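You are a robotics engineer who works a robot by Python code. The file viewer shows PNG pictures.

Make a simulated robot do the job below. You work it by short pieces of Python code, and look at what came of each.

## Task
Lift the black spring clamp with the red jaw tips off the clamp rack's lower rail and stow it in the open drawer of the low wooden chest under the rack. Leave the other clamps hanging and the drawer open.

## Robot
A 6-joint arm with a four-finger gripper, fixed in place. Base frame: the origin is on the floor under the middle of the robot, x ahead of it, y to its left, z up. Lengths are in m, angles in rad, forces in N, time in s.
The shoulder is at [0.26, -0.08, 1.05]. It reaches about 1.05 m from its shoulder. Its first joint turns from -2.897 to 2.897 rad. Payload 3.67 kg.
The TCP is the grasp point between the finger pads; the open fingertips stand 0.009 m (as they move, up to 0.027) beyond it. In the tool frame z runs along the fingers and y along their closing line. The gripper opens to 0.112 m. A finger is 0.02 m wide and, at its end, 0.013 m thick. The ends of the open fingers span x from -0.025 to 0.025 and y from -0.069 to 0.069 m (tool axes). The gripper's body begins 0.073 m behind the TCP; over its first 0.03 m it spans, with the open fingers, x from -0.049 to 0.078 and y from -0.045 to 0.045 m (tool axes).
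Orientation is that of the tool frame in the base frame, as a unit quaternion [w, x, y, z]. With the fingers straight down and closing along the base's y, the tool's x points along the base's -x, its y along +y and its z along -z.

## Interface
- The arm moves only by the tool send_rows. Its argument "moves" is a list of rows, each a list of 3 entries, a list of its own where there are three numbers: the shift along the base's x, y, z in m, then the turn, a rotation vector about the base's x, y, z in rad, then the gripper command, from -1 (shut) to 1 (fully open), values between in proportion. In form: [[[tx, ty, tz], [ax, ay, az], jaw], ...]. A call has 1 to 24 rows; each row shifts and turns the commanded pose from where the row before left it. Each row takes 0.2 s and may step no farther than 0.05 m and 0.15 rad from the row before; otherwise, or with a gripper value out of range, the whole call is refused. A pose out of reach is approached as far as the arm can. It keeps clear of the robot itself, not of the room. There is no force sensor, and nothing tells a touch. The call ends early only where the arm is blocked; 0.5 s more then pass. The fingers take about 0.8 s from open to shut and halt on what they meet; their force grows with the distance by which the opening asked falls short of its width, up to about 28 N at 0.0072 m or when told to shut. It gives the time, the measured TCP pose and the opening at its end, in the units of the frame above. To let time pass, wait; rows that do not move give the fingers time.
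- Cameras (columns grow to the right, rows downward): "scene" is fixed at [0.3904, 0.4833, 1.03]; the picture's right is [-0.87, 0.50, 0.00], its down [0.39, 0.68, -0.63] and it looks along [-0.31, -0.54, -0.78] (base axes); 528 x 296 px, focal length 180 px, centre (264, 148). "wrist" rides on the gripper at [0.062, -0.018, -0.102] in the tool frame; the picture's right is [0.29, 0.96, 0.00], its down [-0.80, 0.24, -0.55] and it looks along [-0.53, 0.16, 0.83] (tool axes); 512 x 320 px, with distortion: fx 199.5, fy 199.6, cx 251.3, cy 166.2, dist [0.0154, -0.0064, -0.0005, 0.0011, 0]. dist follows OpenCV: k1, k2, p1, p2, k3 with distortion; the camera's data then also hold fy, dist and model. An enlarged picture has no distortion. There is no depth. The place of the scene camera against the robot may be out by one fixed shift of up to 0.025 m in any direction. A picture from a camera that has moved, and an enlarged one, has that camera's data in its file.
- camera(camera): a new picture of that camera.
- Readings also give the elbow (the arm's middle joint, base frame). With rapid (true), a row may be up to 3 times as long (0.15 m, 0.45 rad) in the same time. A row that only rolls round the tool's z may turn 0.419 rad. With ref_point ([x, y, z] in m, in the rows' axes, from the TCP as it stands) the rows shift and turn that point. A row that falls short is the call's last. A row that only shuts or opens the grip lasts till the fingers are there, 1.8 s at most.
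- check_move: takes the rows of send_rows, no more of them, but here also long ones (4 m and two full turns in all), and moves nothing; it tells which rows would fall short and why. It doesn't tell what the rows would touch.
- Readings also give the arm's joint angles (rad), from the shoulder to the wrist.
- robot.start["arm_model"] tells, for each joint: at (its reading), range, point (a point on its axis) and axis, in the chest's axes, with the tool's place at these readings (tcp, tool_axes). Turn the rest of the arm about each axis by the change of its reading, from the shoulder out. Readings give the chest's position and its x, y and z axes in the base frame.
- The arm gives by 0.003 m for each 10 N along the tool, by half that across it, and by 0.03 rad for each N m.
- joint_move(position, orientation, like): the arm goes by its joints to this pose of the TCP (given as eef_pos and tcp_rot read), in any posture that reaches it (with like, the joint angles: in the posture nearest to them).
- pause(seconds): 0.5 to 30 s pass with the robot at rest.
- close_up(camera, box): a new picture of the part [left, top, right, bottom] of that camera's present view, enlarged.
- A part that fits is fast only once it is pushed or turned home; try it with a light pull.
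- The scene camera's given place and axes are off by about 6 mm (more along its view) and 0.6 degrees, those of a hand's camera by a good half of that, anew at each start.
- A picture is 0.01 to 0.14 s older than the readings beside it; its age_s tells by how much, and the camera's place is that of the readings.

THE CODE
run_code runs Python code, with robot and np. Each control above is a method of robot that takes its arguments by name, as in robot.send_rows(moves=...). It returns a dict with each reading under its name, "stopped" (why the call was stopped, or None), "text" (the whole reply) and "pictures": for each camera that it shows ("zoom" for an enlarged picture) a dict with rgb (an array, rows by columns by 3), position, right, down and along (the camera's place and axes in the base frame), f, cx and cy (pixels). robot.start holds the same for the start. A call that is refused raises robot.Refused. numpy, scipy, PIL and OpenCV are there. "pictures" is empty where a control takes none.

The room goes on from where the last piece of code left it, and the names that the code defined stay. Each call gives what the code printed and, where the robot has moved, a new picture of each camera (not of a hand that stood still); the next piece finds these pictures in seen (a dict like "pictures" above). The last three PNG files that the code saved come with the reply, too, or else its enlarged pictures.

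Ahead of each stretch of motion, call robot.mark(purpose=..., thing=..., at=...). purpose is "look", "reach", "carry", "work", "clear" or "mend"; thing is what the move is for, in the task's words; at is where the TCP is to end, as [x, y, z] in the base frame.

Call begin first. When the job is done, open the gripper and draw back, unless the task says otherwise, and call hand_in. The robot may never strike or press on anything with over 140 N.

Request:
begin()

```text
The code runs in /workdir/runs/start0.
time: 0.0
eef_pos: [0.5305, -0.2418, 0.5571]
tcp_rot: [-0.001, -0.001, 1.0, 0.0]
width: 0.1118
joint angles: [0.318, 1.22, 0.0, 2.309, 0.0, -0.387, -0.319]
elbow: [0.6502, -0.2105, 1.1556]
chest position: [0.2615, -0.0007, 1.0486]
chest axes: [[1.0, 0.0004, -0.0016], [-0.0004, 1.0, 0.0009], [0.0016, -0.0009, 1.0]]
at 0 s; pictures: scene, wrist
```

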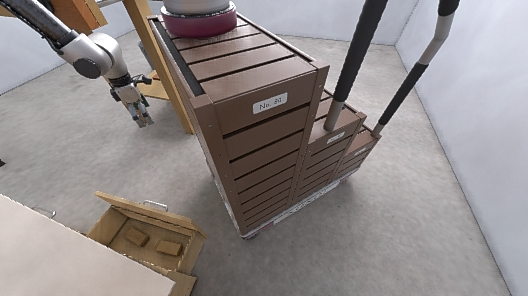

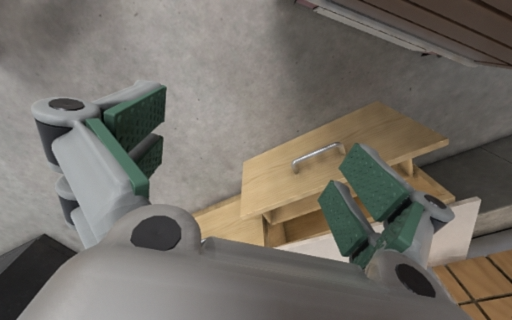

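```python
import numpy as np, cv2
from PIL import Image
s=robot.start
for k,v in s.items():
    if k!='pictures': print(k, v)
for c,p in s['pictures'].items():
    print(c,{k:(v if k!='rgb' else v.shape) for k,v in p.items()})
    Image.fromarray(p['rgb']).resize((p['rgb'].shape[1]*3,p['rgb'].shape[0]*3),Image.LANCZOS).save(f'{c}0.png')
```

```text
stopped None
text time: 0.0
eef_pos: [0.5305, -0.2418, 0.5571]
tcp_rot: [-0.001, -0.001, 1.0, 0.0]
width: 0.1118
joint angles: [0.318, 1.22, 0.0, 2.309, 0.0, -0.387, -0.319]
elbow: [0.6502, -0.2105, 1.1556]
chest position: [0.2615, -0.0007, 1.0486]
chest axes: [[1.0, 0.0004, -0.0016], [-0.0004, 1.0, 0.0009], [0.0016, -0.0009, 1.0]]
time 0.0
eef_pos [0.5305, -0.2418, 0.5571]
tcp_rot [-0.001, -0.001, 1.0, 0.0]
width 0.1118
joint angles [0.318, 1.22, 0.0, 2.309, 0.0, -0.387, -0.319]
elbow [0.6502, -0.2105, 1.1556]
chest position [0.2615, -0.0007, 1.0486]
chest axes [[1.0, 0.0004, -0.0016], [-0.0004, 1.0, 0.0009], [0.0016, -0.0009, 1.0]]
arm_model {'at': [0.318, 1.22068, 0.0, 2.30855, 0.00052, -0.38799, -0.31905], 'range': [[-2.86234, 2.86234], [-1.46608, 2.05949], [0.0, 0.0], [0.03491, 2.56563], [-2.86234, 2.86234], [-2.00713, 2.00713], [-3.00197, 3.00197]], 'point': [[-0.0014, -0.0792, -0.1488], [-0.0017, -0.0791, 0.0012], [0.1118, -0.1164, 0.0451], [0.3895, -0.2078, 0.1098], [0.3817, -0.2053, -0.0168], [0.2687, -0.2408, -0.2536], [0.2688, -0.2408, -0.3236]], 'axis': [[0.0016, -0.0009, -1.0], [0.3126, 0.9499, -0.0004], [0.0, 0.0, 0.0], [0.3126, 0.9499, -0.0004], [-0.3576, 0.1173, -0.9265], [0.3132, 0.9497, -0.0006], [0.0019, -0.0012, -1.0]], 'slides': [False, False, False, False, False, False, False], 'tcp': [0.2692, -0.2411, -0.4901], 'tool_axes': [[-1.0, -0.0005, -0.0019], [-0.0005, 1.0, -0.0012], [0.0019, -0.0012, -1.0]]}
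scene {'position': array([0.3904, 0.4833, 1.03  ]), 'right': array([-0.8671,  0.4982,  0.    ]), 'down': array([ 0.3884,  0.676 , -0.6262]), 'along': array([-0.312 , -0.543 , -0.7796]), 'f': 179.6, 'cx': 264.0, 'cy': 148.0, 'age_s': 0.097, 'rgb': (296, 528, 3)}
wrist {'position': array([ 0.4704, -0.2613,  0.659 ]), 'right': array([-0.2872,  0.9578,  0.0018]), 'down': array([0.7985, 0.2383, 0.5528]), 'along': array([ 0.529 ,  0.1603, -0.8333]), 'f': 199.5, 'cx': 251.3, 'cy': 166.2, 'fy': 199.6, 'dist': array([ 0.0154, -0.0064, -0.0005,  0.0011,  0.    ]), 'model': 'radial', 'age_s': 0.094, 'rgb': (320, 512, 3)}
at 0 s; pictures: scene0.png, wrist0.png
```

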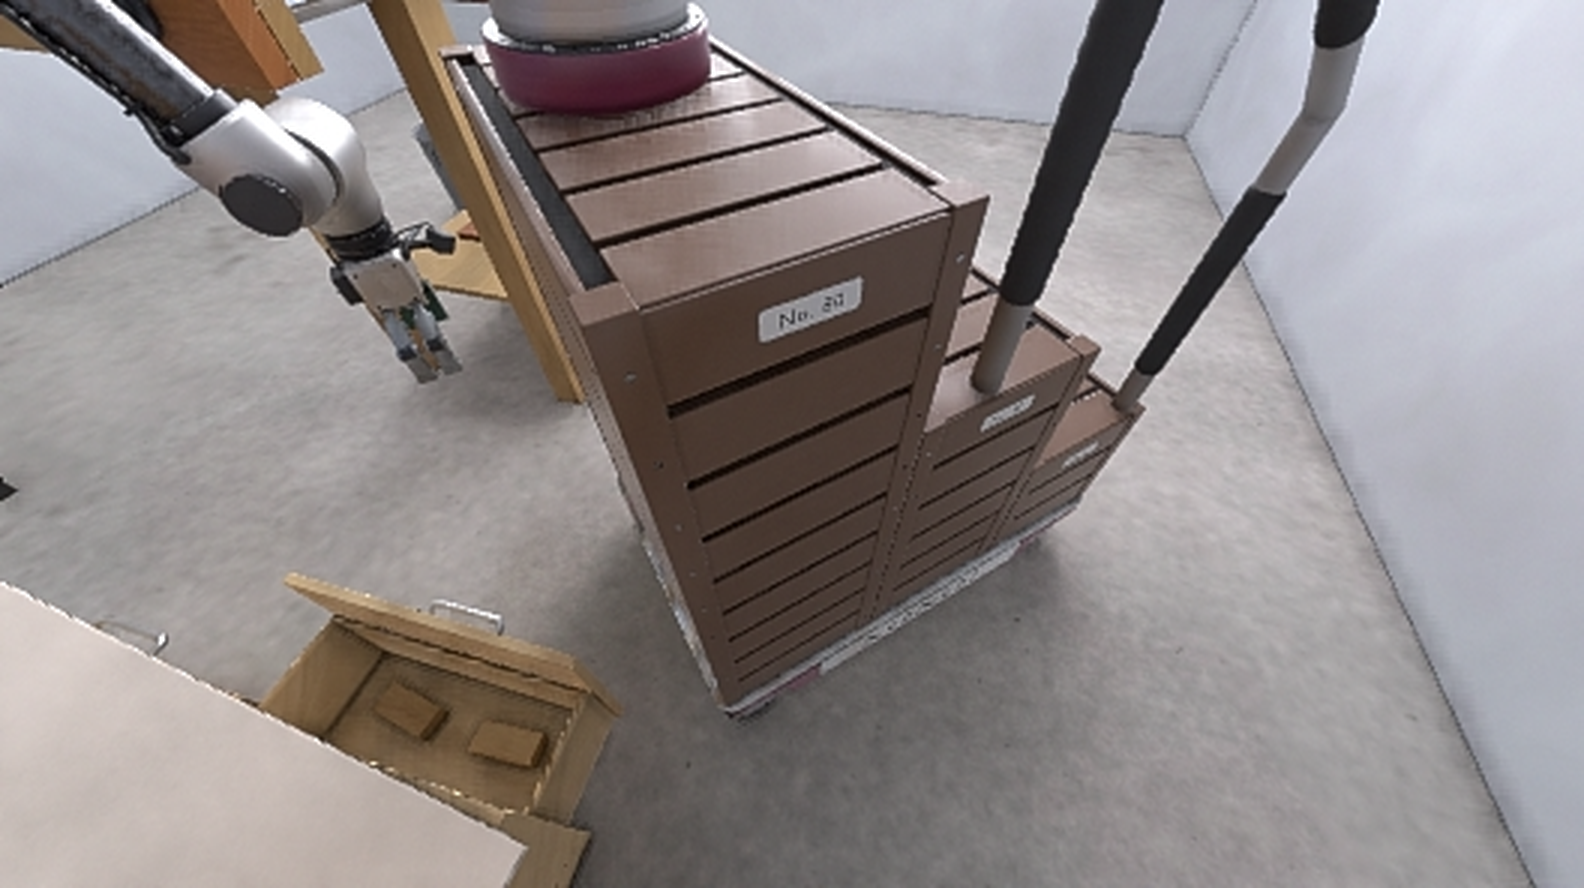

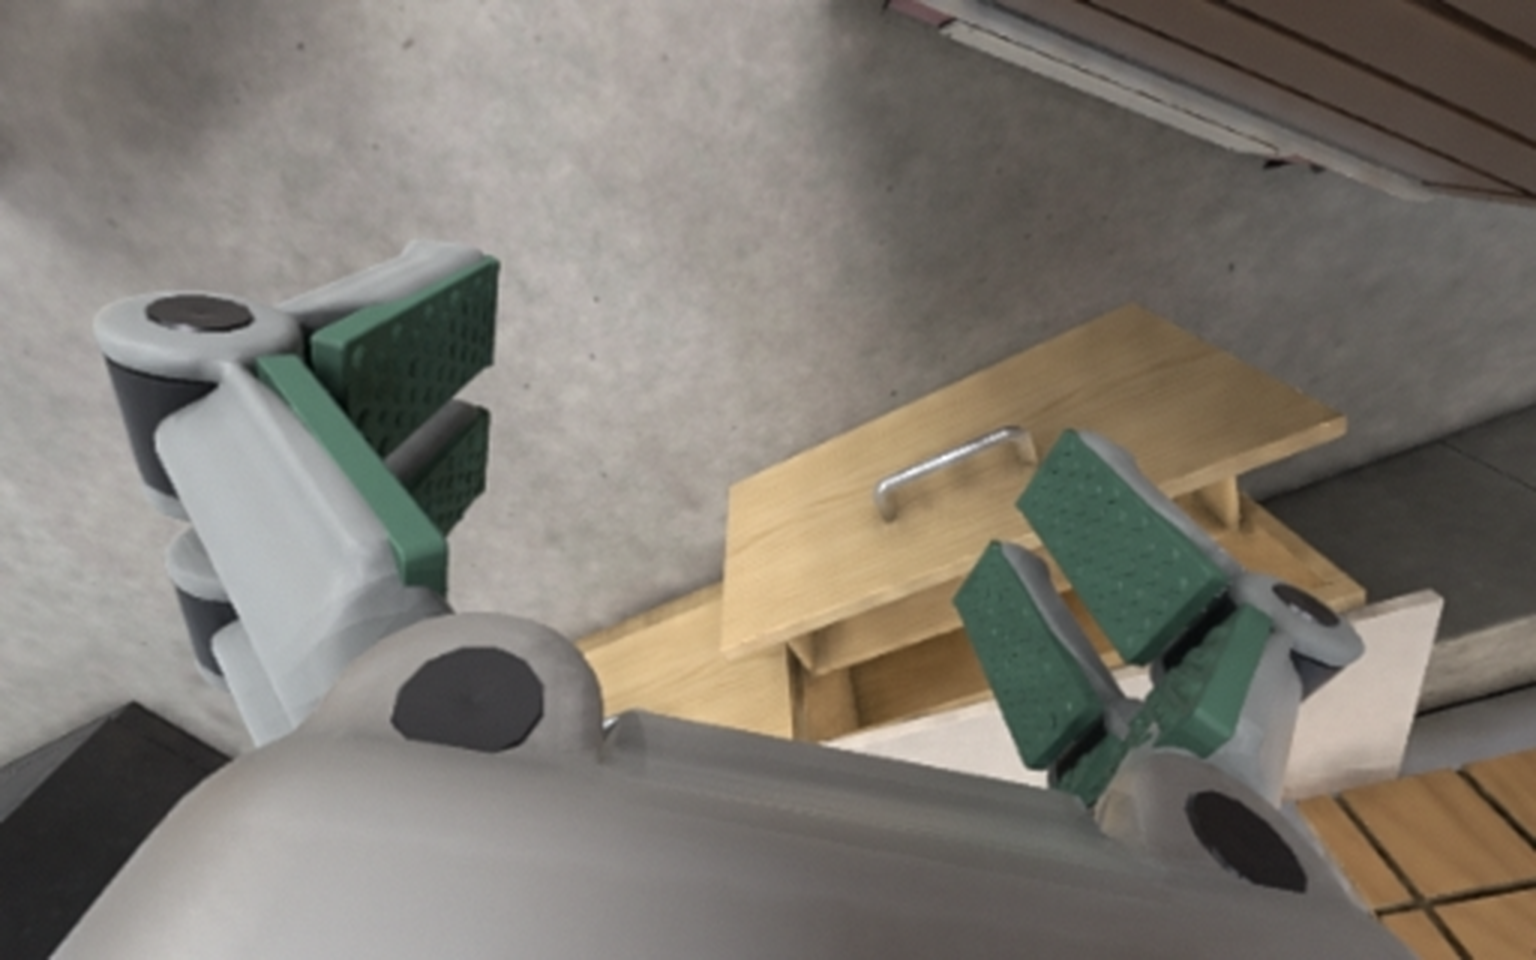

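```python
from scipy.spatial.transform import Rotation as Rot
def ray(p,u,v):
    if 'dist' in p and p.get('dist') is not None and np.any(np.array(p['dist'])!=0):
        K=np.array([[p['f'],0,p['cx']],[0,p.get('fy',p['f']),p['cy']],[0,0,1]])
        x,y=cv2.undistortPoints(np.array([[[u,v]]],float),K,np.array(p['dist'],float))[0,0]
    else:
        x=(u-p['cx'])/p['f']; y=(v-p['cy'])/p.get('fy',p['f'])
    d=np.array(p['right'])*x+np.array(p['down'])*y+np.array(p['along'])
    return np.array(p['position'],float),d/np.linalg.norm(d)
def proj(p,X):
    X=np.atleast_2d(X)-p['position']
    c=np.c_[X@p['right'],X@p['down'],X@p['along']]
    x=c[:,0]/c[:,2];y=c[:,1]/c[:,2]
    if p.get('dist') is not None:
        k1,k2,p1,p2,k3=p['dist'];r2=x*x+y*y;rad=1+k1*r2+k2*r2*r2+k3*r2**3
        x,y=x*rad+2*p1*x*y+p2*(r2+2*x*x), y*rad+p1*(r2+2*y*y)+2*p2*x*y
    return np.c_[x*p['f']+p['cx'],y*p.get('fy',p['f'])+p['cy']]
def tri(*rays):
    A=np.zeros((3,3));b=np.zeros(3)
    for o,d in rays:
        M=np.eye(3)-np.outer(d,d);A+=M;b+=M@o
    X=np.linalg.solve(A,b)
    return X,[round(float(np.linalg.norm(np.cross(X-o,d))),4) for o,d in rays]
def onplane(r,n,c):
    o,d=r;n=np.array(n,float);return o+d*(c-n@o)/(n@d)
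np.set_printoptions(precision=4,suppress=True)
S0=s['pictures']['scene'];W0=s['pictures']['wrist']
z1=robot.close_up(camera='scene',box=[60,170,230,296])['pictures']['zoom']
z2=robot.close_up(camera='wrist',box=[180,80,512,320])['pictures']['zoom']
z3=robot.close_up(camera='scene',box=[0,0,220,150])['pictures']['zoom']
for z in (z1,z2,z3): print({k:(v if k!='rgb' else v.shape) for k,v in z.items()})
```

```text
{'position': array([0.3904, 0.4833, 1.03  ]), 'right': array([-0.8671,  0.4982,  0.    ]), 'down': array([ 0.3884,  0.676 , -0.6262]), 'along': array([-0.312 , -0.543 , -0.7796]), 'f': 422.0, 'cx': 543.6, 'cy': -51.7, 'age_s': 0.097, 'rgb': (296, 528, 3)}
{'position': array([ 0.4704, -0.2613,  0.659 ]), 'right': array([-0.2872,  0.9578,  0.0018]), 'down': array([0.7985, 0.2383, 0.5528]), 'along': array([ 0.529 ,  0.1603, -0.8333]), 'f': 267.0, 'cx': 154.9, 'cy': 114.7, 'age_s': 0.094, 'rgb': (320, 512, 3)}
{'position': array([0.3904, 0.4833, 1.03  ]), 'right': array([-0.8671,  0.4982,  0.    ]), 'down': array([ 0.3884,  0.676 , -0.6262]), 'along': array([-0.312 , -0.543 , -0.7796]), 'f': 354.5, 'cx': 521.0, 'cy': 292.1, 'age_s': 0.097, 'rgb': (296, 528, 3)}
at 0 s; pictures: 002_zoom.png, 003_zoom.png, 004_zoom.png
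```

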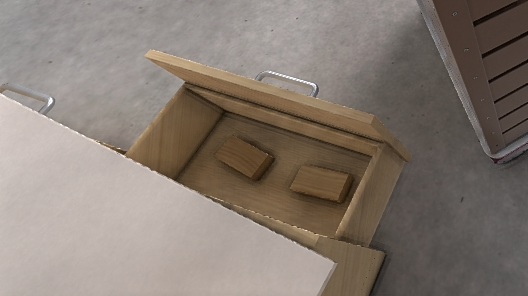

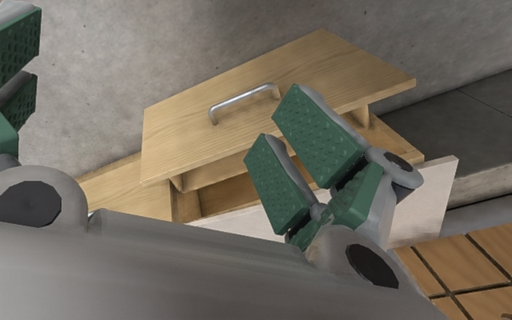

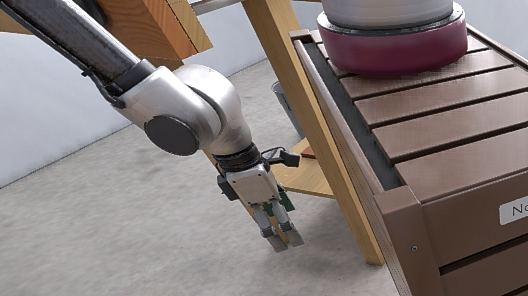

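```python
for name,a,b in [('top -y',(151,50),(141,183)),('top +y',(376,115),(415,80)),('bot +y',(409,158),(322,28)),('handle-y',(262,73),(211,109)),('handle+y',(317,86),(273,85)),('white corner',(336,264),(458,157))]:
    print(name,tri(ray(z1,*a),ray(z2,*b)))
def big(p,name,k=3,box=None):
    im=Image.fromarray(p['rgb'])
    if box: im=im.crop(box)
    im.resize((im.width*k,im.height*k),Image.LANCZOS).save(name)
big(z1,'a.png');big(z2,'b.png')
```

```text
top -y (array([ 0.8494, -0.1739,  0.3065]), [0.0015, 0.0015])
top +y (array([0.5239, 0.1502, 0.3085]), [0.0029, 0.0029])
bot +y (array([0.5288, 0.153 , 0.0456]), [0.0038, 0.0038])
handle-y (array([ 0.7051, -0.0785,  0.2263]), [0.0029, 0.0029])
handle+y (array([0.6188, 0.0047, 0.2322]), [0.001, 0.001])
white corner (array([0.6203, 0.3229, 0.321 ]), [0.0002, 0.0002])
at 0 s; pictures: a.png, b.png
```

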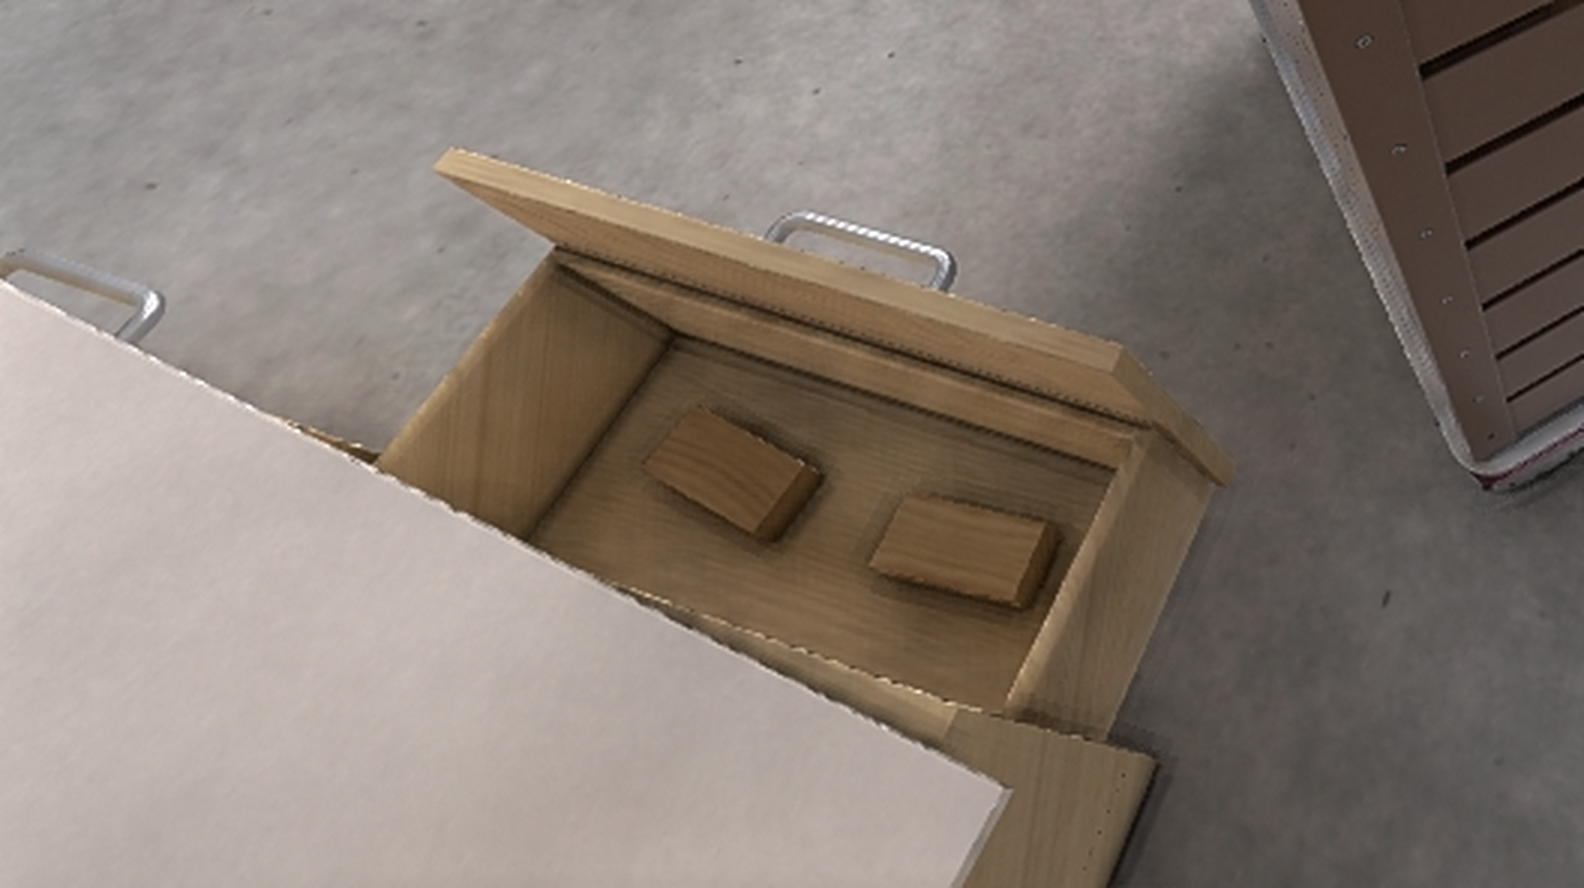

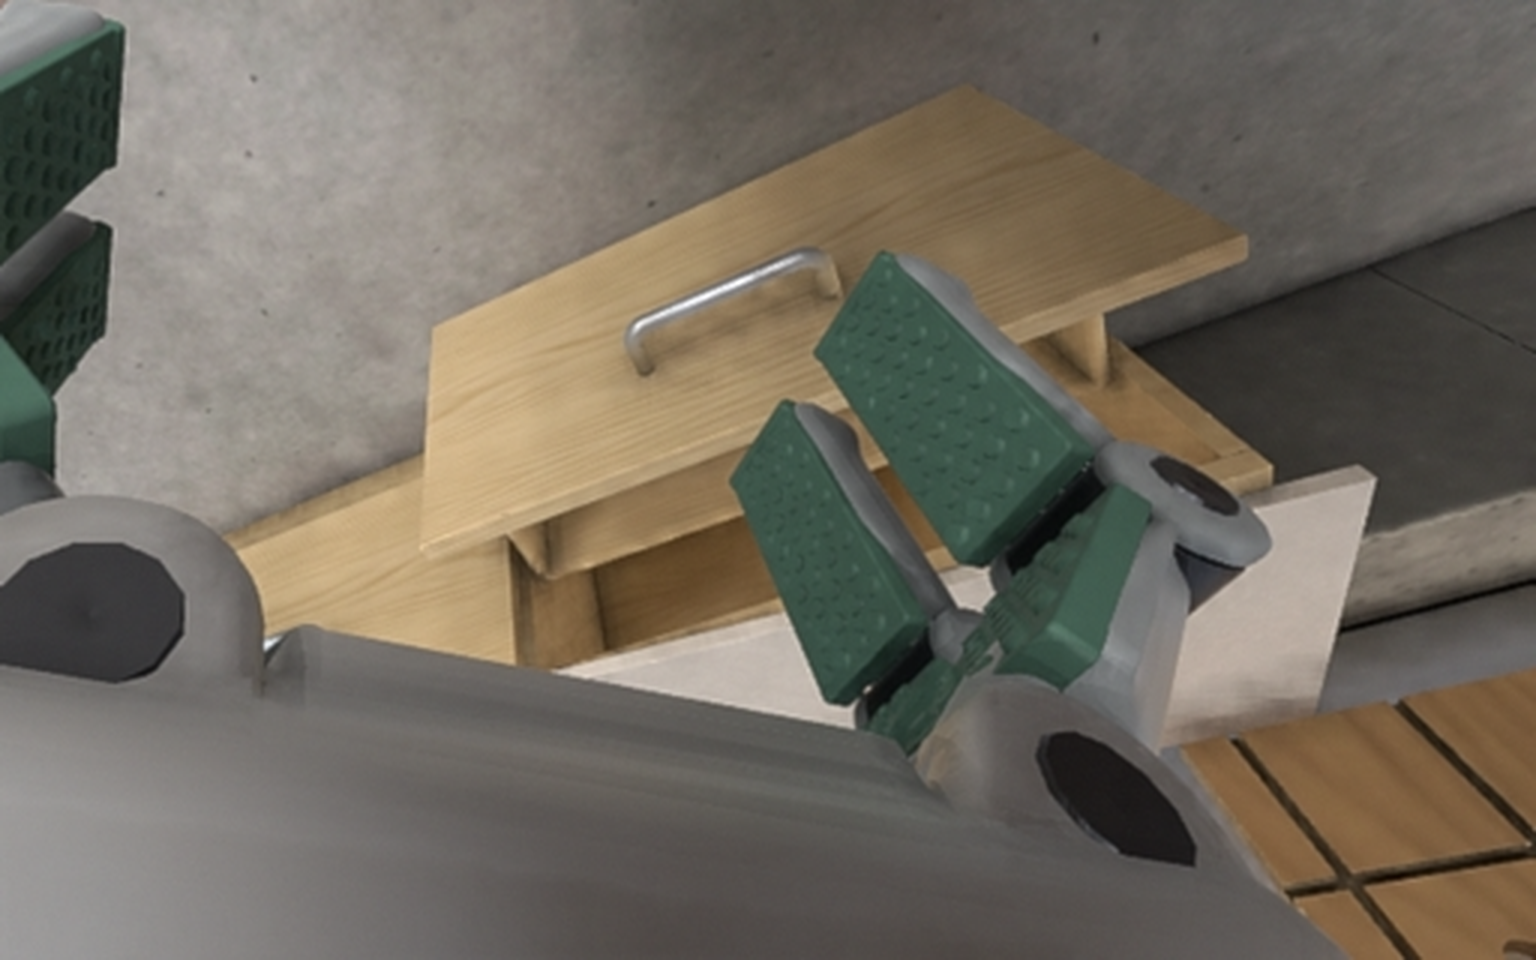

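```python
n=np.array([1,1,0])/2**.5; t=np.array([-1,1,0])/2**.5; Z=np.array([0,0,1.])
B=np.c_[n,t,Z]
def L(X): return np.asarray(X)@B
def Wd(l): return B@np.asarray(l,float)
for px in [(1320,712),(1168,745),(1375,483)]:
    print(px,L(onplane(ray(z2,px[0]/3,px[1]/3),Z,0.321)))
for px in [(1145,348),(1530,210)]:
    print('floor',px,L(onplane(ray(z2,px[0]/3,px[1]/3),Z,0.0)))
for px in [(1345,628),(1530,582),(1370,535)]:
    print('ray',px,L(ray(z2,px[0]/3,px[1]/3)[0]),L(ray(z2,px[0]/3,px[1]/3)[1]))
for px in [(0,283),(1008,792),(958,886)]:
    print('white',px,L(onplane(ray(z1,px[0]/3,px[1]/3),Z,0.321)))
am=s['arm_model'];cp=np.array(s['chest position']);CA=np.array(s['chest axes']).T
def fk(q,allp=False):
    T=np.eye(4);pts=[]
    for i in range(7):
        p=np.array(am['point'][i]);a=np.array(am['axis'][i])
        pts.append(cp+CA@(T[:3,:3]@p+T[:3,3]))
        if np.linalg.norm(a)<.5: continue
        R=Rot.from_rotvec(a/np.linalg.norm(a)*(q[i]-am['at'][i])).as_matrix()
        M=np.eye(4);M[:3,:3]=R;M[:3,3]=p-R@p;T=T@M
    P=cp+CA@(T[:3,:3]@np.array(am['tcp'])+T[:3,3]);R=CA@T[:3,:3]@np.array(am['tool_axes']).T
    return (P,R,np.array(pts)) if allp else (P,R)
print(fk(s['joint angles'],True))
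from scipy.optimize import least_squares
rng=np.array(am['range']);idx=[0,1,3,4,5,6]
def ik(P,R,q0):
    q0=np.array(q0,float)
    def f(x):
        q=np.zeros(7);q[idx]=x;p,r=fk(q);return np.r_[p-P,0.3*Rot.from_matrix(r@R.T).as_rotvec()]
    r=least_squares(f,np.clip(q0[idx],rng[idx,0]+1e-4,rng[idx,1]-1e-4),bounds=(rng[idx,0],rng[idx,1]))
    q=np.zeros(7);q[idx]=r.x;return q,np.linalg.norm(r.fun)
def q2R(q): return Rot.from_quat([q[1],q[2],q[3],q[0]]).as_matrix()
def R2q(R):
    q=Rot.from_matrix(R).as_quat();return [q[3],q[0],q[1],q[2]]
z4=robot.close_up(camera='wrist',box=[380,150,512,320])['pictures']['zoom'];big(z4,'a.png')
```

```text
(1320, 712) [ 0.9266 -0.2263  0.321 ]
(1168, 745) [ 0.9217 -0.3262  0.321 ]
(1375, 483) [ 0.678 -0.209  0.321]
floor (1145, 348) [ 0.8582 -0.1318  0.    ]
floor (1530, 210) [0.8581 0.1794 0.    ]
ray (1345, 628) [ 0.1479 -0.5174  0.659 ] [ 0.8304  0.3708 -0.416 ]
ray (1530, 582) [ 0.1479 -0.5174  0.659 ] [ 0.7903  0.4689 -0.3945]
ray (1370, 535) [ 0.1479 -0.5174  0.659 ] [ 0.7842  0.4188 -0.4579]
white (0, 283) [ 0.612  -0.8855  0.321 ]
white (1008, 792) [ 0.6671 -0.2105  0.321 ]
white (958, 886) [ 0.7016 -0.2132  0.321 ]
(array([ 0.5299, -0.2412,  0.5581]), array([[-1.    , -0.0013, -0.0004],
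       [-0.0013,  1.    ,  0.0001],
       [ 0.0004,  0.0001, -1.    ]]), array([[ 0.2599, -0.0798,  0.8997],
       [ 0.2598, -0.0798,  1.0497],
       [ 0.3734, -0.1171,  1.0935],
       [ 0.6512, -0.2084,  1.1579],
       [ 0.6432, -0.2058,  1.0313],
       [ 0.5299, -0.2412,  0.7946],
       [ 0.5299, -0.2411,  0.7246]]))
at 0 s; pictures: a.png
```

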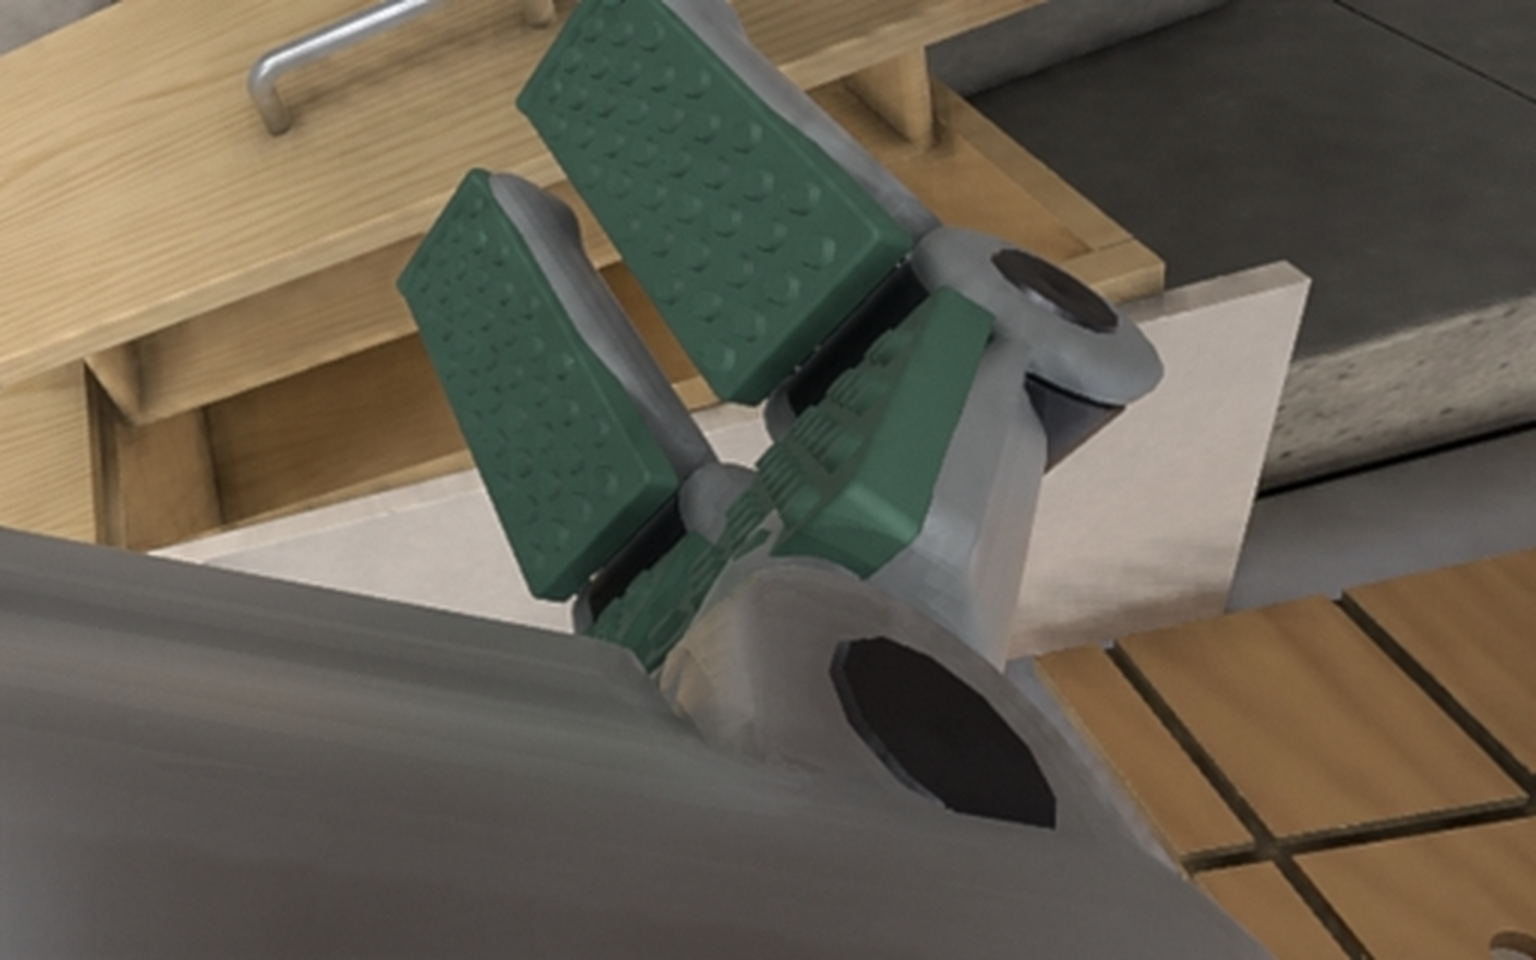

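```python
def Rtool(pitch_down_deg,yaw_deg=0,roll_deg=0):
    # tool z toward the wall (n), pitched down; tool x downward (camera under the hand), y along t
    R0=np.c_[-Z,t,n]
    R=Rot.from_rotvec(Z*np.radians(yaw_deg))*Rot.from_rotvec(t*np.radians(pitch_down_deg))*Rot.from_matrix(R0)*Rot.from_rotvec([0,0,np.radians(roll_deg)])
    return R.as_matrix()
cur={'P':np.array(s['eef_pos']),'R':q2R(s['tcp_rot']),'q':np.array(s['joint angles']),'g':1.0}
def rows_from(poses,P0,R0):
    rows=[]
    for P,R,g in poses:
        rows.append([(P-P0).tolist(),Rot.from_matrix(R@R0.T).as_rotvec().tolist(),float(g)]);P0,R0=P,R
    return rows
def line(P1,R1,g1=None,vmax=0.045,wmax=0.135,P0=None,R0=None,g0=None,N=None):
    P0=cur['P'] if P0 is None else P0;R0=cur['R'] if R0 is None else R0;g0=cur['g'] if g0 is None else g0
    g1=g0 if g1 is None else g1
    rv=Rot.from_matrix(R1@R0.T).as_rotvec()
    if N is None: N=int(np.ceil(max(np.linalg.norm(P1-P0)/vmax,np.linalg.norm(rv)/wmax,1)))
    return [(P0+(P1-P0)*u,Rot.from_rotvec(rv*u).as_matrix()@R0,g0+(g1-g0)*u) for u in np.arange(1,N+1)/N]
def sim(poses,verbose=True):
    q=cur['q'].copy();out=[]
    for P,R,g in poses:
        q,e=ik(P,R,q);pts=fk(q,True)[2];out.append(q)
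        if verbose: print(L(P),np.round(q,2),'err %.4f'%e,'elbow',np.round(L(pts[3]),2),'wrist',np.round(L(pts[5]),2))
    return out
def go(poses):
    global last
    for i in range(0,len(poses),24):
        ch=poses[i:i+24]
        r=robot.send_rows(moves=rows_from(ch,cur['P'],cur['R']));last=r
        cur.update(P=ch[-1][0],R=ch[-1][1],g=ch[-1][2],q=np.array(r['joint angles']))
        print('stopped',r['stopped'],'t',r['time'],'L',L(r['eef_pos']),'err',L(np.array(r['eef_pos'])-cur['P']),'rot err',np.round(Rot.from_matrix(q2R(r['tcp_rot'])@cur['R'].T).as_rotvec(),3),'w',r['width'],'q',r['joint angles'])
        if r['stopped']:
            cur.update(P=np.array(r['eef_pos']),R=q2R(r['tcp_rot']));print(r['text']);break
    return r
ps=line(Wd([0.50,-0.55,0.72]),Rtool(18))
sim(ps)
print(robot.check_move(moves=rows_from(ps,cur['P'],cur['R']))['text'])
```

```text
[ 0.231  -0.5465  0.5719] [ 0.3   1.19  0.    2.38 -0.16 -0.52 -0.23] err 0.0000 elbow [ 0.32 -0.6   1.17] wrist [ 0.21 -0.54  0.81]
[ 0.2579 -0.5468  0.5867] [ 0.29  1.17  0.    2.43 -0.27 -0.64 -0.19] err 0.0000 elbow [ 0.32 -0.6   1.18] wrist [ 0.21 -0.53  0.82]
[ 0.2848 -0.5472  0.6015] [ 0.29  1.15  0.    2.47 -0.35 -0.76 -0.18] err 0.0000 elbow [ 0.32 -0.59  1.19] wrist [ 0.21 -0.52  0.82]
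[ 0.3117 -0.5475  0.6163] [ 0.28  1.14  0.    2.5  -0.43 -0.88 -0.19] err 0.0000 elbow [ 0.32 -0.59  1.19] wrist [ 0.21 -0.52  0.83]
[ 0.3386 -0.5479  0.6311] [ 0.28  1.13  0.    2.51 -0.51 -0.98 -0.21] err 0.0000 elbow [ 0.32 -0.59  1.19] wrist [ 0.21 -0.52  0.83]
[ 0.3655 -0.5482  0.646 ] [ 0.28  1.13  0.    2.52 -0.58 -1.08 -0.23] err 0.0000 elbow [ 0.32 -0.59  1.19] wrist [ 0.22 -0.52  0.83]
[ 0.3924 -0.5486  0.6608] [ 0.27  1.13  0.    2.51 -0.66 -1.18 -0.26] err 0.0000 elbow [ 0.32 -0.59  1.19] wrist [ 0.22 -0.52  0.82]
[ 0.4193 -0.5489  0.6756] [ 0.26  1.14  0.    2.5  -0.73 -1.27 -0.28] err 0.0000 elbow [ 0.33 -0.59  1.19] wrist [ 0.23 -0.53  0.82]
[ 0.4462 -0.5493  0.6904] [ 0.25  1.15  0.    2.47 -0.8  -1.35 -0.31] err 0.0000 elbow [ 0.33 -0.59  1.19] wrist [ 0.24 -0.53  0.81]
[ 0.4731 -0.5496  0.7052] [ 0.24  1.16  0.    2.43 -0.87 -1.42 -0.33] err 0.0000 elbow [ 0.34 -0.59  1.18] wrist [ 0.26 -0.54  0.8 ]
[ 0.5  -0.55  0.72] [ 0.22  1.18  0.    2.38 -0.94 -1.5  -0.35] err 0.0000 elbow [ 0.34 -0.58  1.18] wrist [ 0.28 -0.55  0.79]
every row is in reach
at 0 s; pictures: scene, wrist
```

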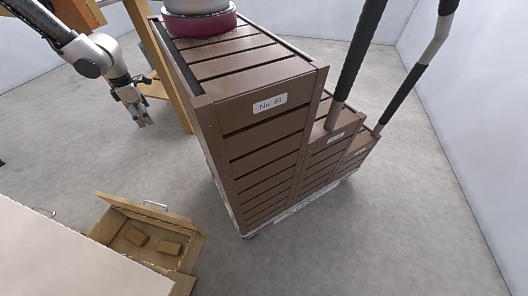

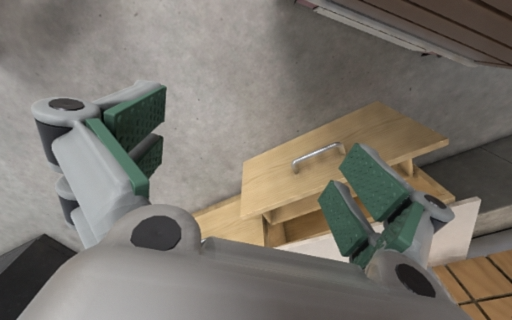

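```python
P1=Wd([0.47,-0.55,0.71])
robot.mark(purpose='reach',thing='black spring clamp with the red jaw tips',at=P1.tolist())
r=go(line(P1,Rtool(20)))
W1=robot.camera(camera='wrist')['pictures']['wrist']
def bigr(p,name,k=3):
    im=Image.fromarray(p['rgb']);im=im.resize((im.width*k,im.height*k),Image.LANCZOS).rotate(180);im.save(name)
big(W1,'a.png')
```

```text
stopped None t 2.8 L [ 0.4687 -0.549   0.7084] err [-0.0013  0.001  -0.0016] rot err [0.005 0.004 0.001] w 0.1118 q [0.3, 1.19, 0.0, 2.414, -0.993, -1.459, -0.405]
at 3 s; pictures: scene, wrist, a.png
```

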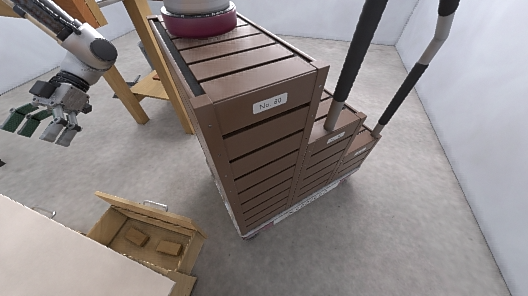

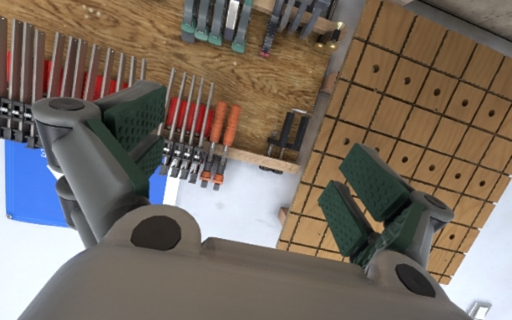

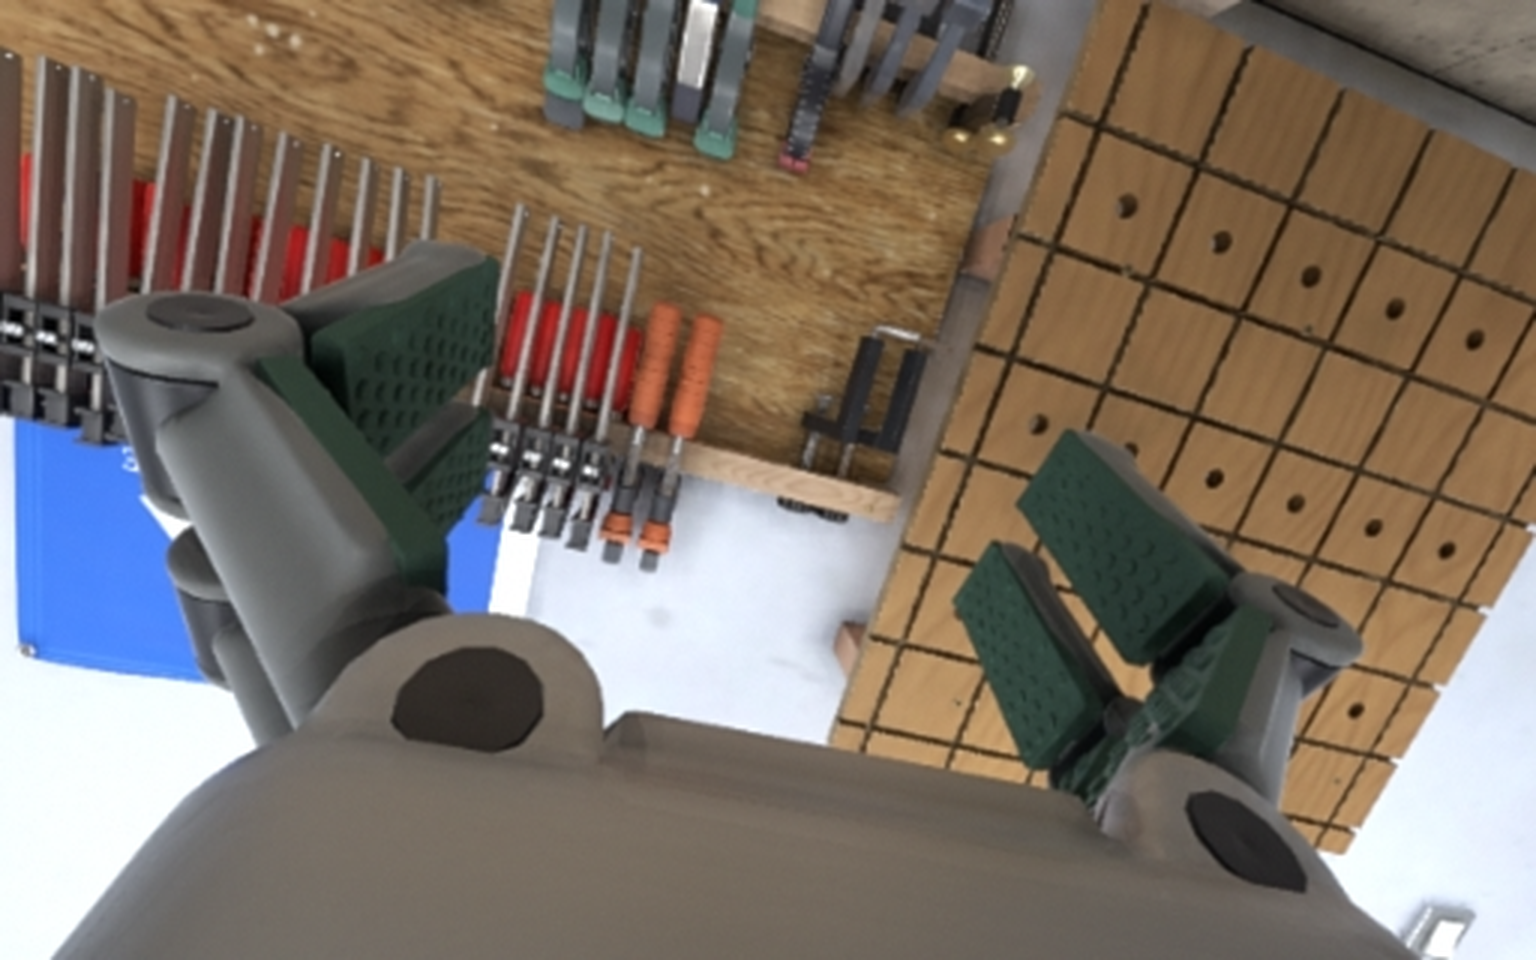

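```python
zA=robot.close_up(camera='wrist',box=[170,0,350,100])['pictures']['zoom']
zB=robot.close_up(camera='wrist',box=[225,0,325,64])['pictures']['zoom']
bigr(zA,'a.png');bigr(zB,'b.png')
for px in [(264,55),(278,5),(240,20)]:
    o,d=ray(W1,*px);print(L(o),L(d),L(onplane((o,d),n,0.9)))
```

```text
[ 0.3518 -0.5675  0.6844] [ 0.9564  0.0759 -0.2822] [ 0.9    -0.5239  0.5226]
[ 0.3518 -0.5675  0.6844] [ 0.8925  0.074  -0.4449] [ 0.9    -0.522   0.4111]
[ 0.3518 -0.5675  0.6844] [ 0.9287 -0.0555 -0.3667] [ 0.9    -0.6002  0.4679]
at 3 s; pictures: a.png, b.png
```

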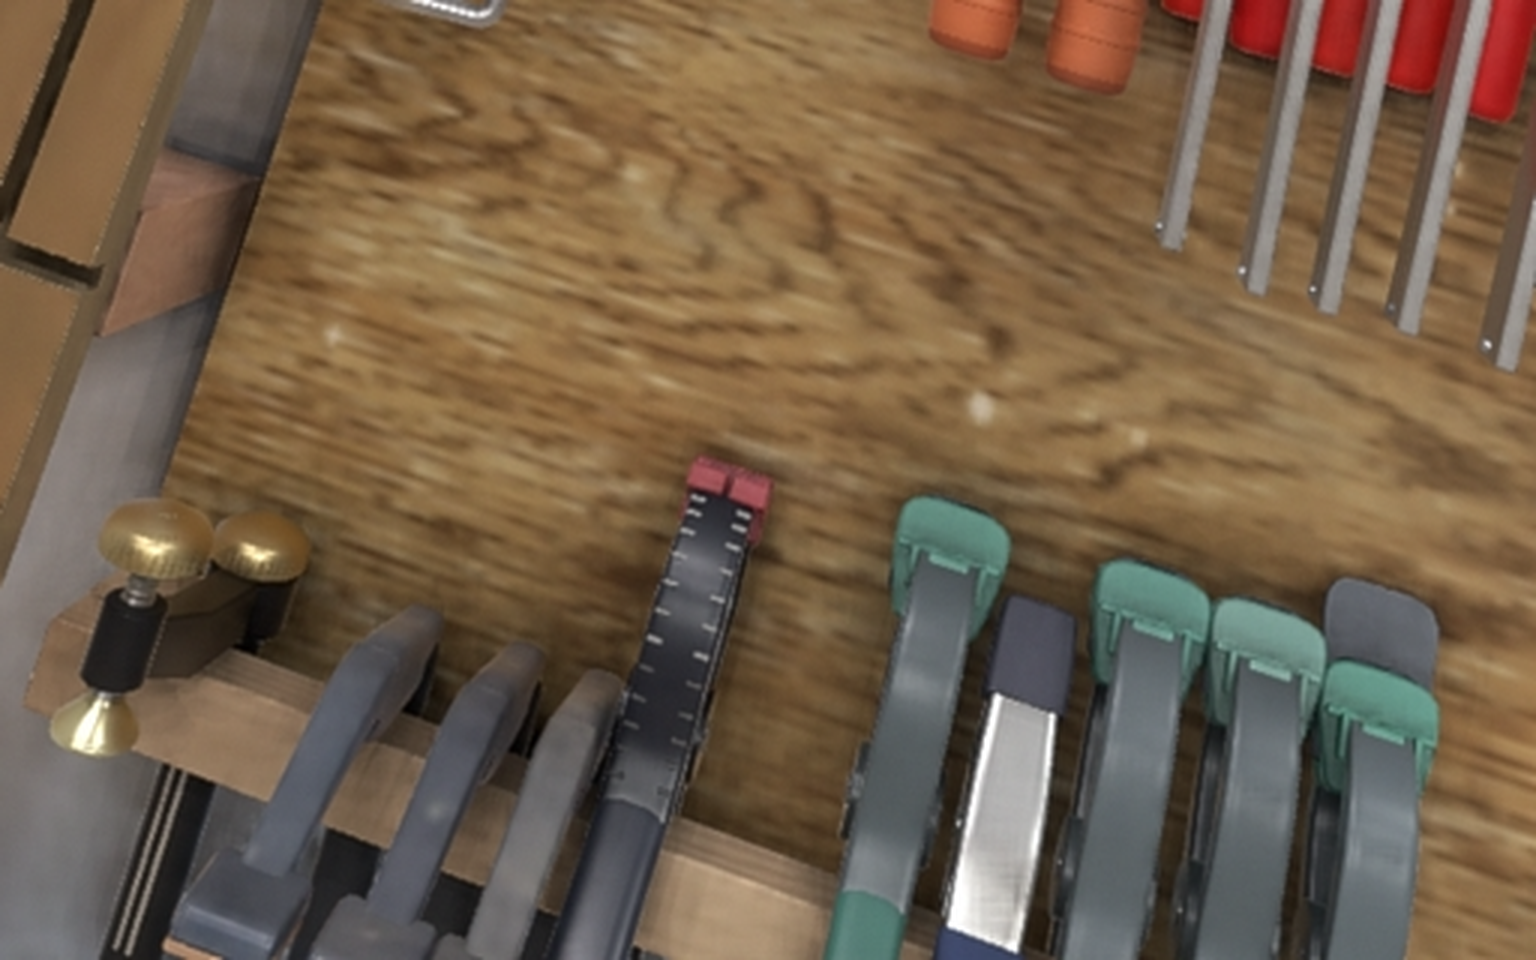

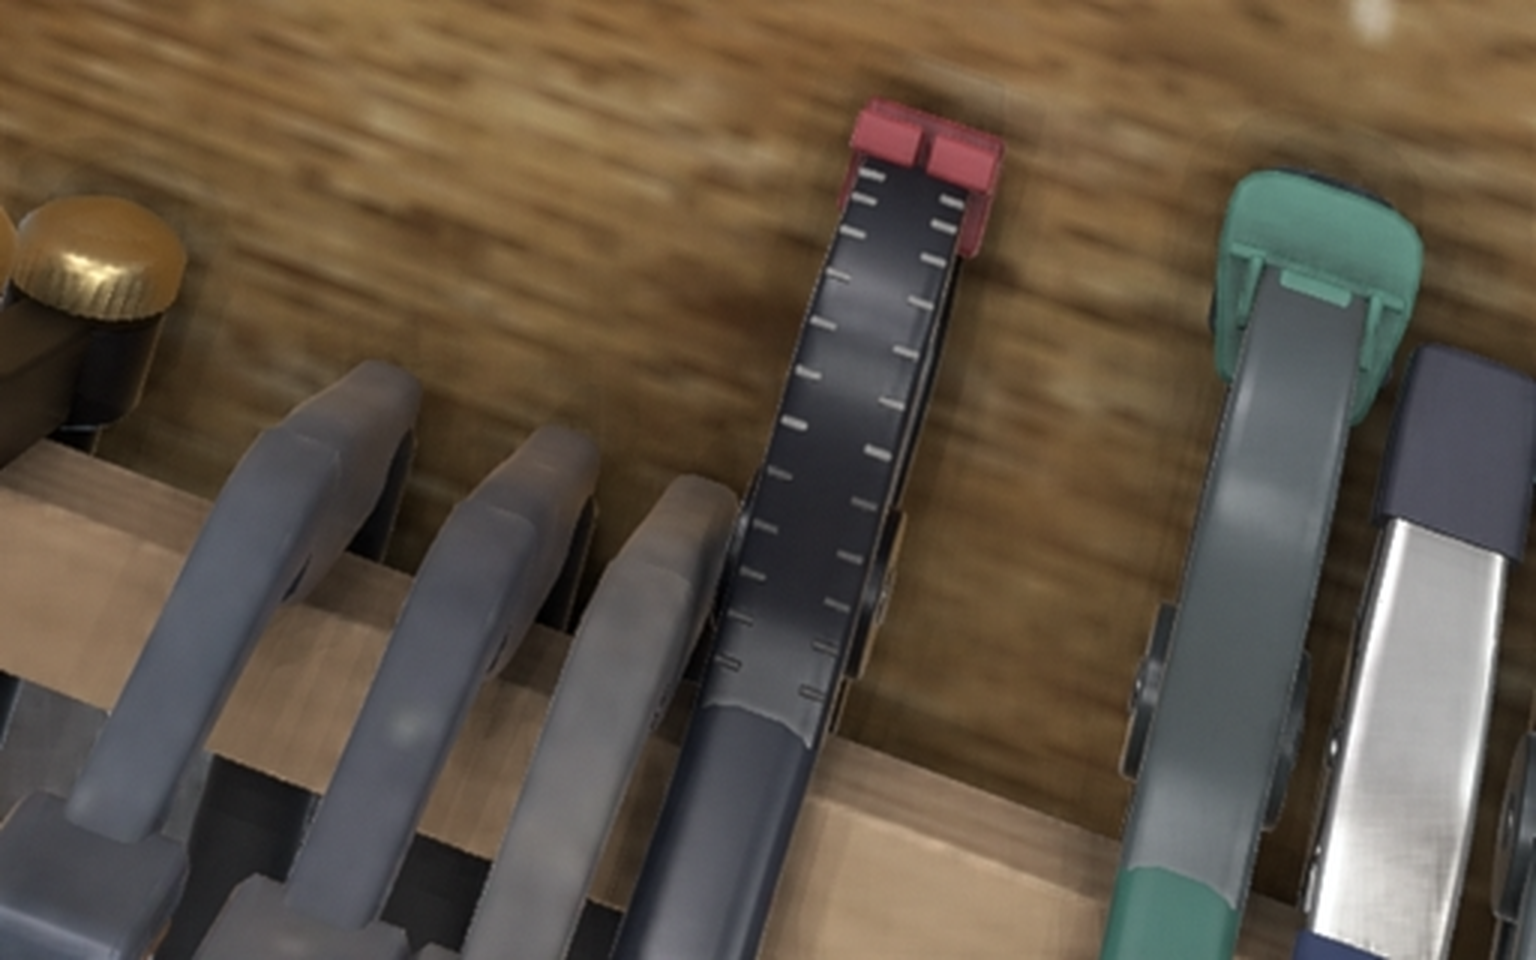

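```python
X,e=tri(ray(z4,1275/3,855/3),ray(W1,1100/3,125/3));print(L(X),e)
X,e=tri(ray(z4,1110/3,645/3),ray(W1,1145/3,4/3));print(L(X),e)
X,e=tri(ray(z4,1342/3,597/3),ray(W1,1250/3,47/3));print(L(X),e)
def rr(p,u,v,k=3):
    h,w=p['rgb'].shape[:2]
    return ray(p,w-u/k-0.5,h-v/k-0.5)
for nn in (0.85,0.9):
  for nm,px in [('tipL',(868,100)),('tipR',(1005,145)),('pivotR',(890,590)),('pivL',(745,520)),('greenL',(1225,220)),('green piv',(1135,690)),('greytop',(700,478)),('railtop',(840,735))]:
    print(nm,L(onplane(rr(zB,*px),n,nn)))
```

```text
[ 0.8264 -0.3168  0.453 ] [0.0001, 0.0001]
[ 0.8452 -0.3072  0.3599] [0.0012, 0.0012]
[ 0.8342 -0.2219  0.3669] [0.0006, 0.0006]
tipL [ 0.85   -0.5172  0.5394]
tipR [ 0.85   -0.5389  0.5396]
pivotR [ 0.85   -0.5388  0.4784]
pivL [ 0.85   -0.5157  0.4805]
greenL [ 0.85   -0.5731  0.5395]
green piv [ 0.85   -0.5763  0.4771]
greytop [ 0.85   -0.5077  0.4837]
railtop [ 0.85   -0.5371  0.4587]
tipL [ 0.9    -0.5122  0.5249]
tipR [ 0.9   -0.536  0.525]
pivotR [ 0.9    -0.536   0.4578]
pivL [ 0.9    -0.5105  0.4601]
greenL [ 0.9    -0.5736  0.5249]
green piv [ 0.9    -0.5772  0.4563]
greytop [ 0.9    -0.5017  0.4636]
railtop [ 0.9   -0.534  0.436]
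at 3 s; pictures: none, as the robot has not moved
```

```python
P1=Wd([0.70,-0.527,0.545])
ps=line(P1,Rtool(25),g1=-0.1,vmax=0.04)
sim(ps)
robot.mark(purpose='reach',thing='black spring clamp with the red jaw tips',at=P1.tolist())
r=go(ps)
W2=robot.camera(camera='wrist')['pictures']['wrist']
bigr(W2,'a.png')
zC=robot.close_up(camera='wrist',box=[150,0,380,144])['pictures']['zoom'];bigr(zC,'b.png')
```

```text
[ 0.4987 -0.5471  0.6894] [ 0.21  1.23  0.    2.35 -0.91 -1.47 -0.36] err 0.0000 elbow [ 0.35 -0.59  1.15] wrist [ 0.28 -0.55  0.77]
[ 0.5275 -0.5442  0.6687] [ 0.12  1.27  0.    2.28 -0.83 -1.47 -0.32] err 0.0000 elbow [ 0.39 -0.57  1.14] wrist [ 0.31 -0.54  0.75]
[ 0.5562 -0.5414  0.6481] [ 0.04  1.32  0.    2.2  -0.76 -1.46 -0.28] err 0.0000 elbow [ 0.41 -0.55  1.12] wrist [ 0.34 -0.54  0.74]
[ 0.585  -0.5385  0.6275] [-0.03  1.36  0.    2.12 -0.69 -1.43 -0.23] err 0.0000 elbow [ 0.43 -0.53  1.1 ] wrist [ 0.37 -0.54  0.72]
[ 0.6137 -0.5356  0.6069] [-0.09  1.4   0.    2.03 -0.64 -1.39 -0.19] err 0.0000 elbow [ 0.45 -0.51  1.08] wrist [ 0.4  -0.54  0.7 ]
[ 0.6425 -0.5327  0.5863] [-0.15  1.44  0.    1.94 -0.59 -1.35 -0.14] err 0.0000 elbow [ 0.47 -0.49  1.07] wrist [ 0.43 -0.53  0.68]
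[ 0.6712 -0.5299  0.5656] [-0.2   1.48  0.    1.84 -0.55 -1.3  -0.1 ] err 0.0000 elbow [ 0.48 -0.48  1.05] wrist [ 0.46 -0.53  0.66]
[ 0.7   -0.527  0.545] [-0.24  1.53  0.    1.73 -0.52 -1.24 -0.06] err 0.0000 elbow [ 0.49 -0.46  1.03] wrist [ 0.49 -0.53  0.64]
stopped None t 5.5 L [ 0.7031 -0.5291  0.5491] err [ 0.0031 -0.0021  0.0041] rot err [ 0.003  0.003 -0.004] w 0.05 q [-0.243, 1.52, 0.0, 1.733, -0.517, -1.234, -0.058]
at 6 s; pictures: scene, wrist, a.png, b.png
```

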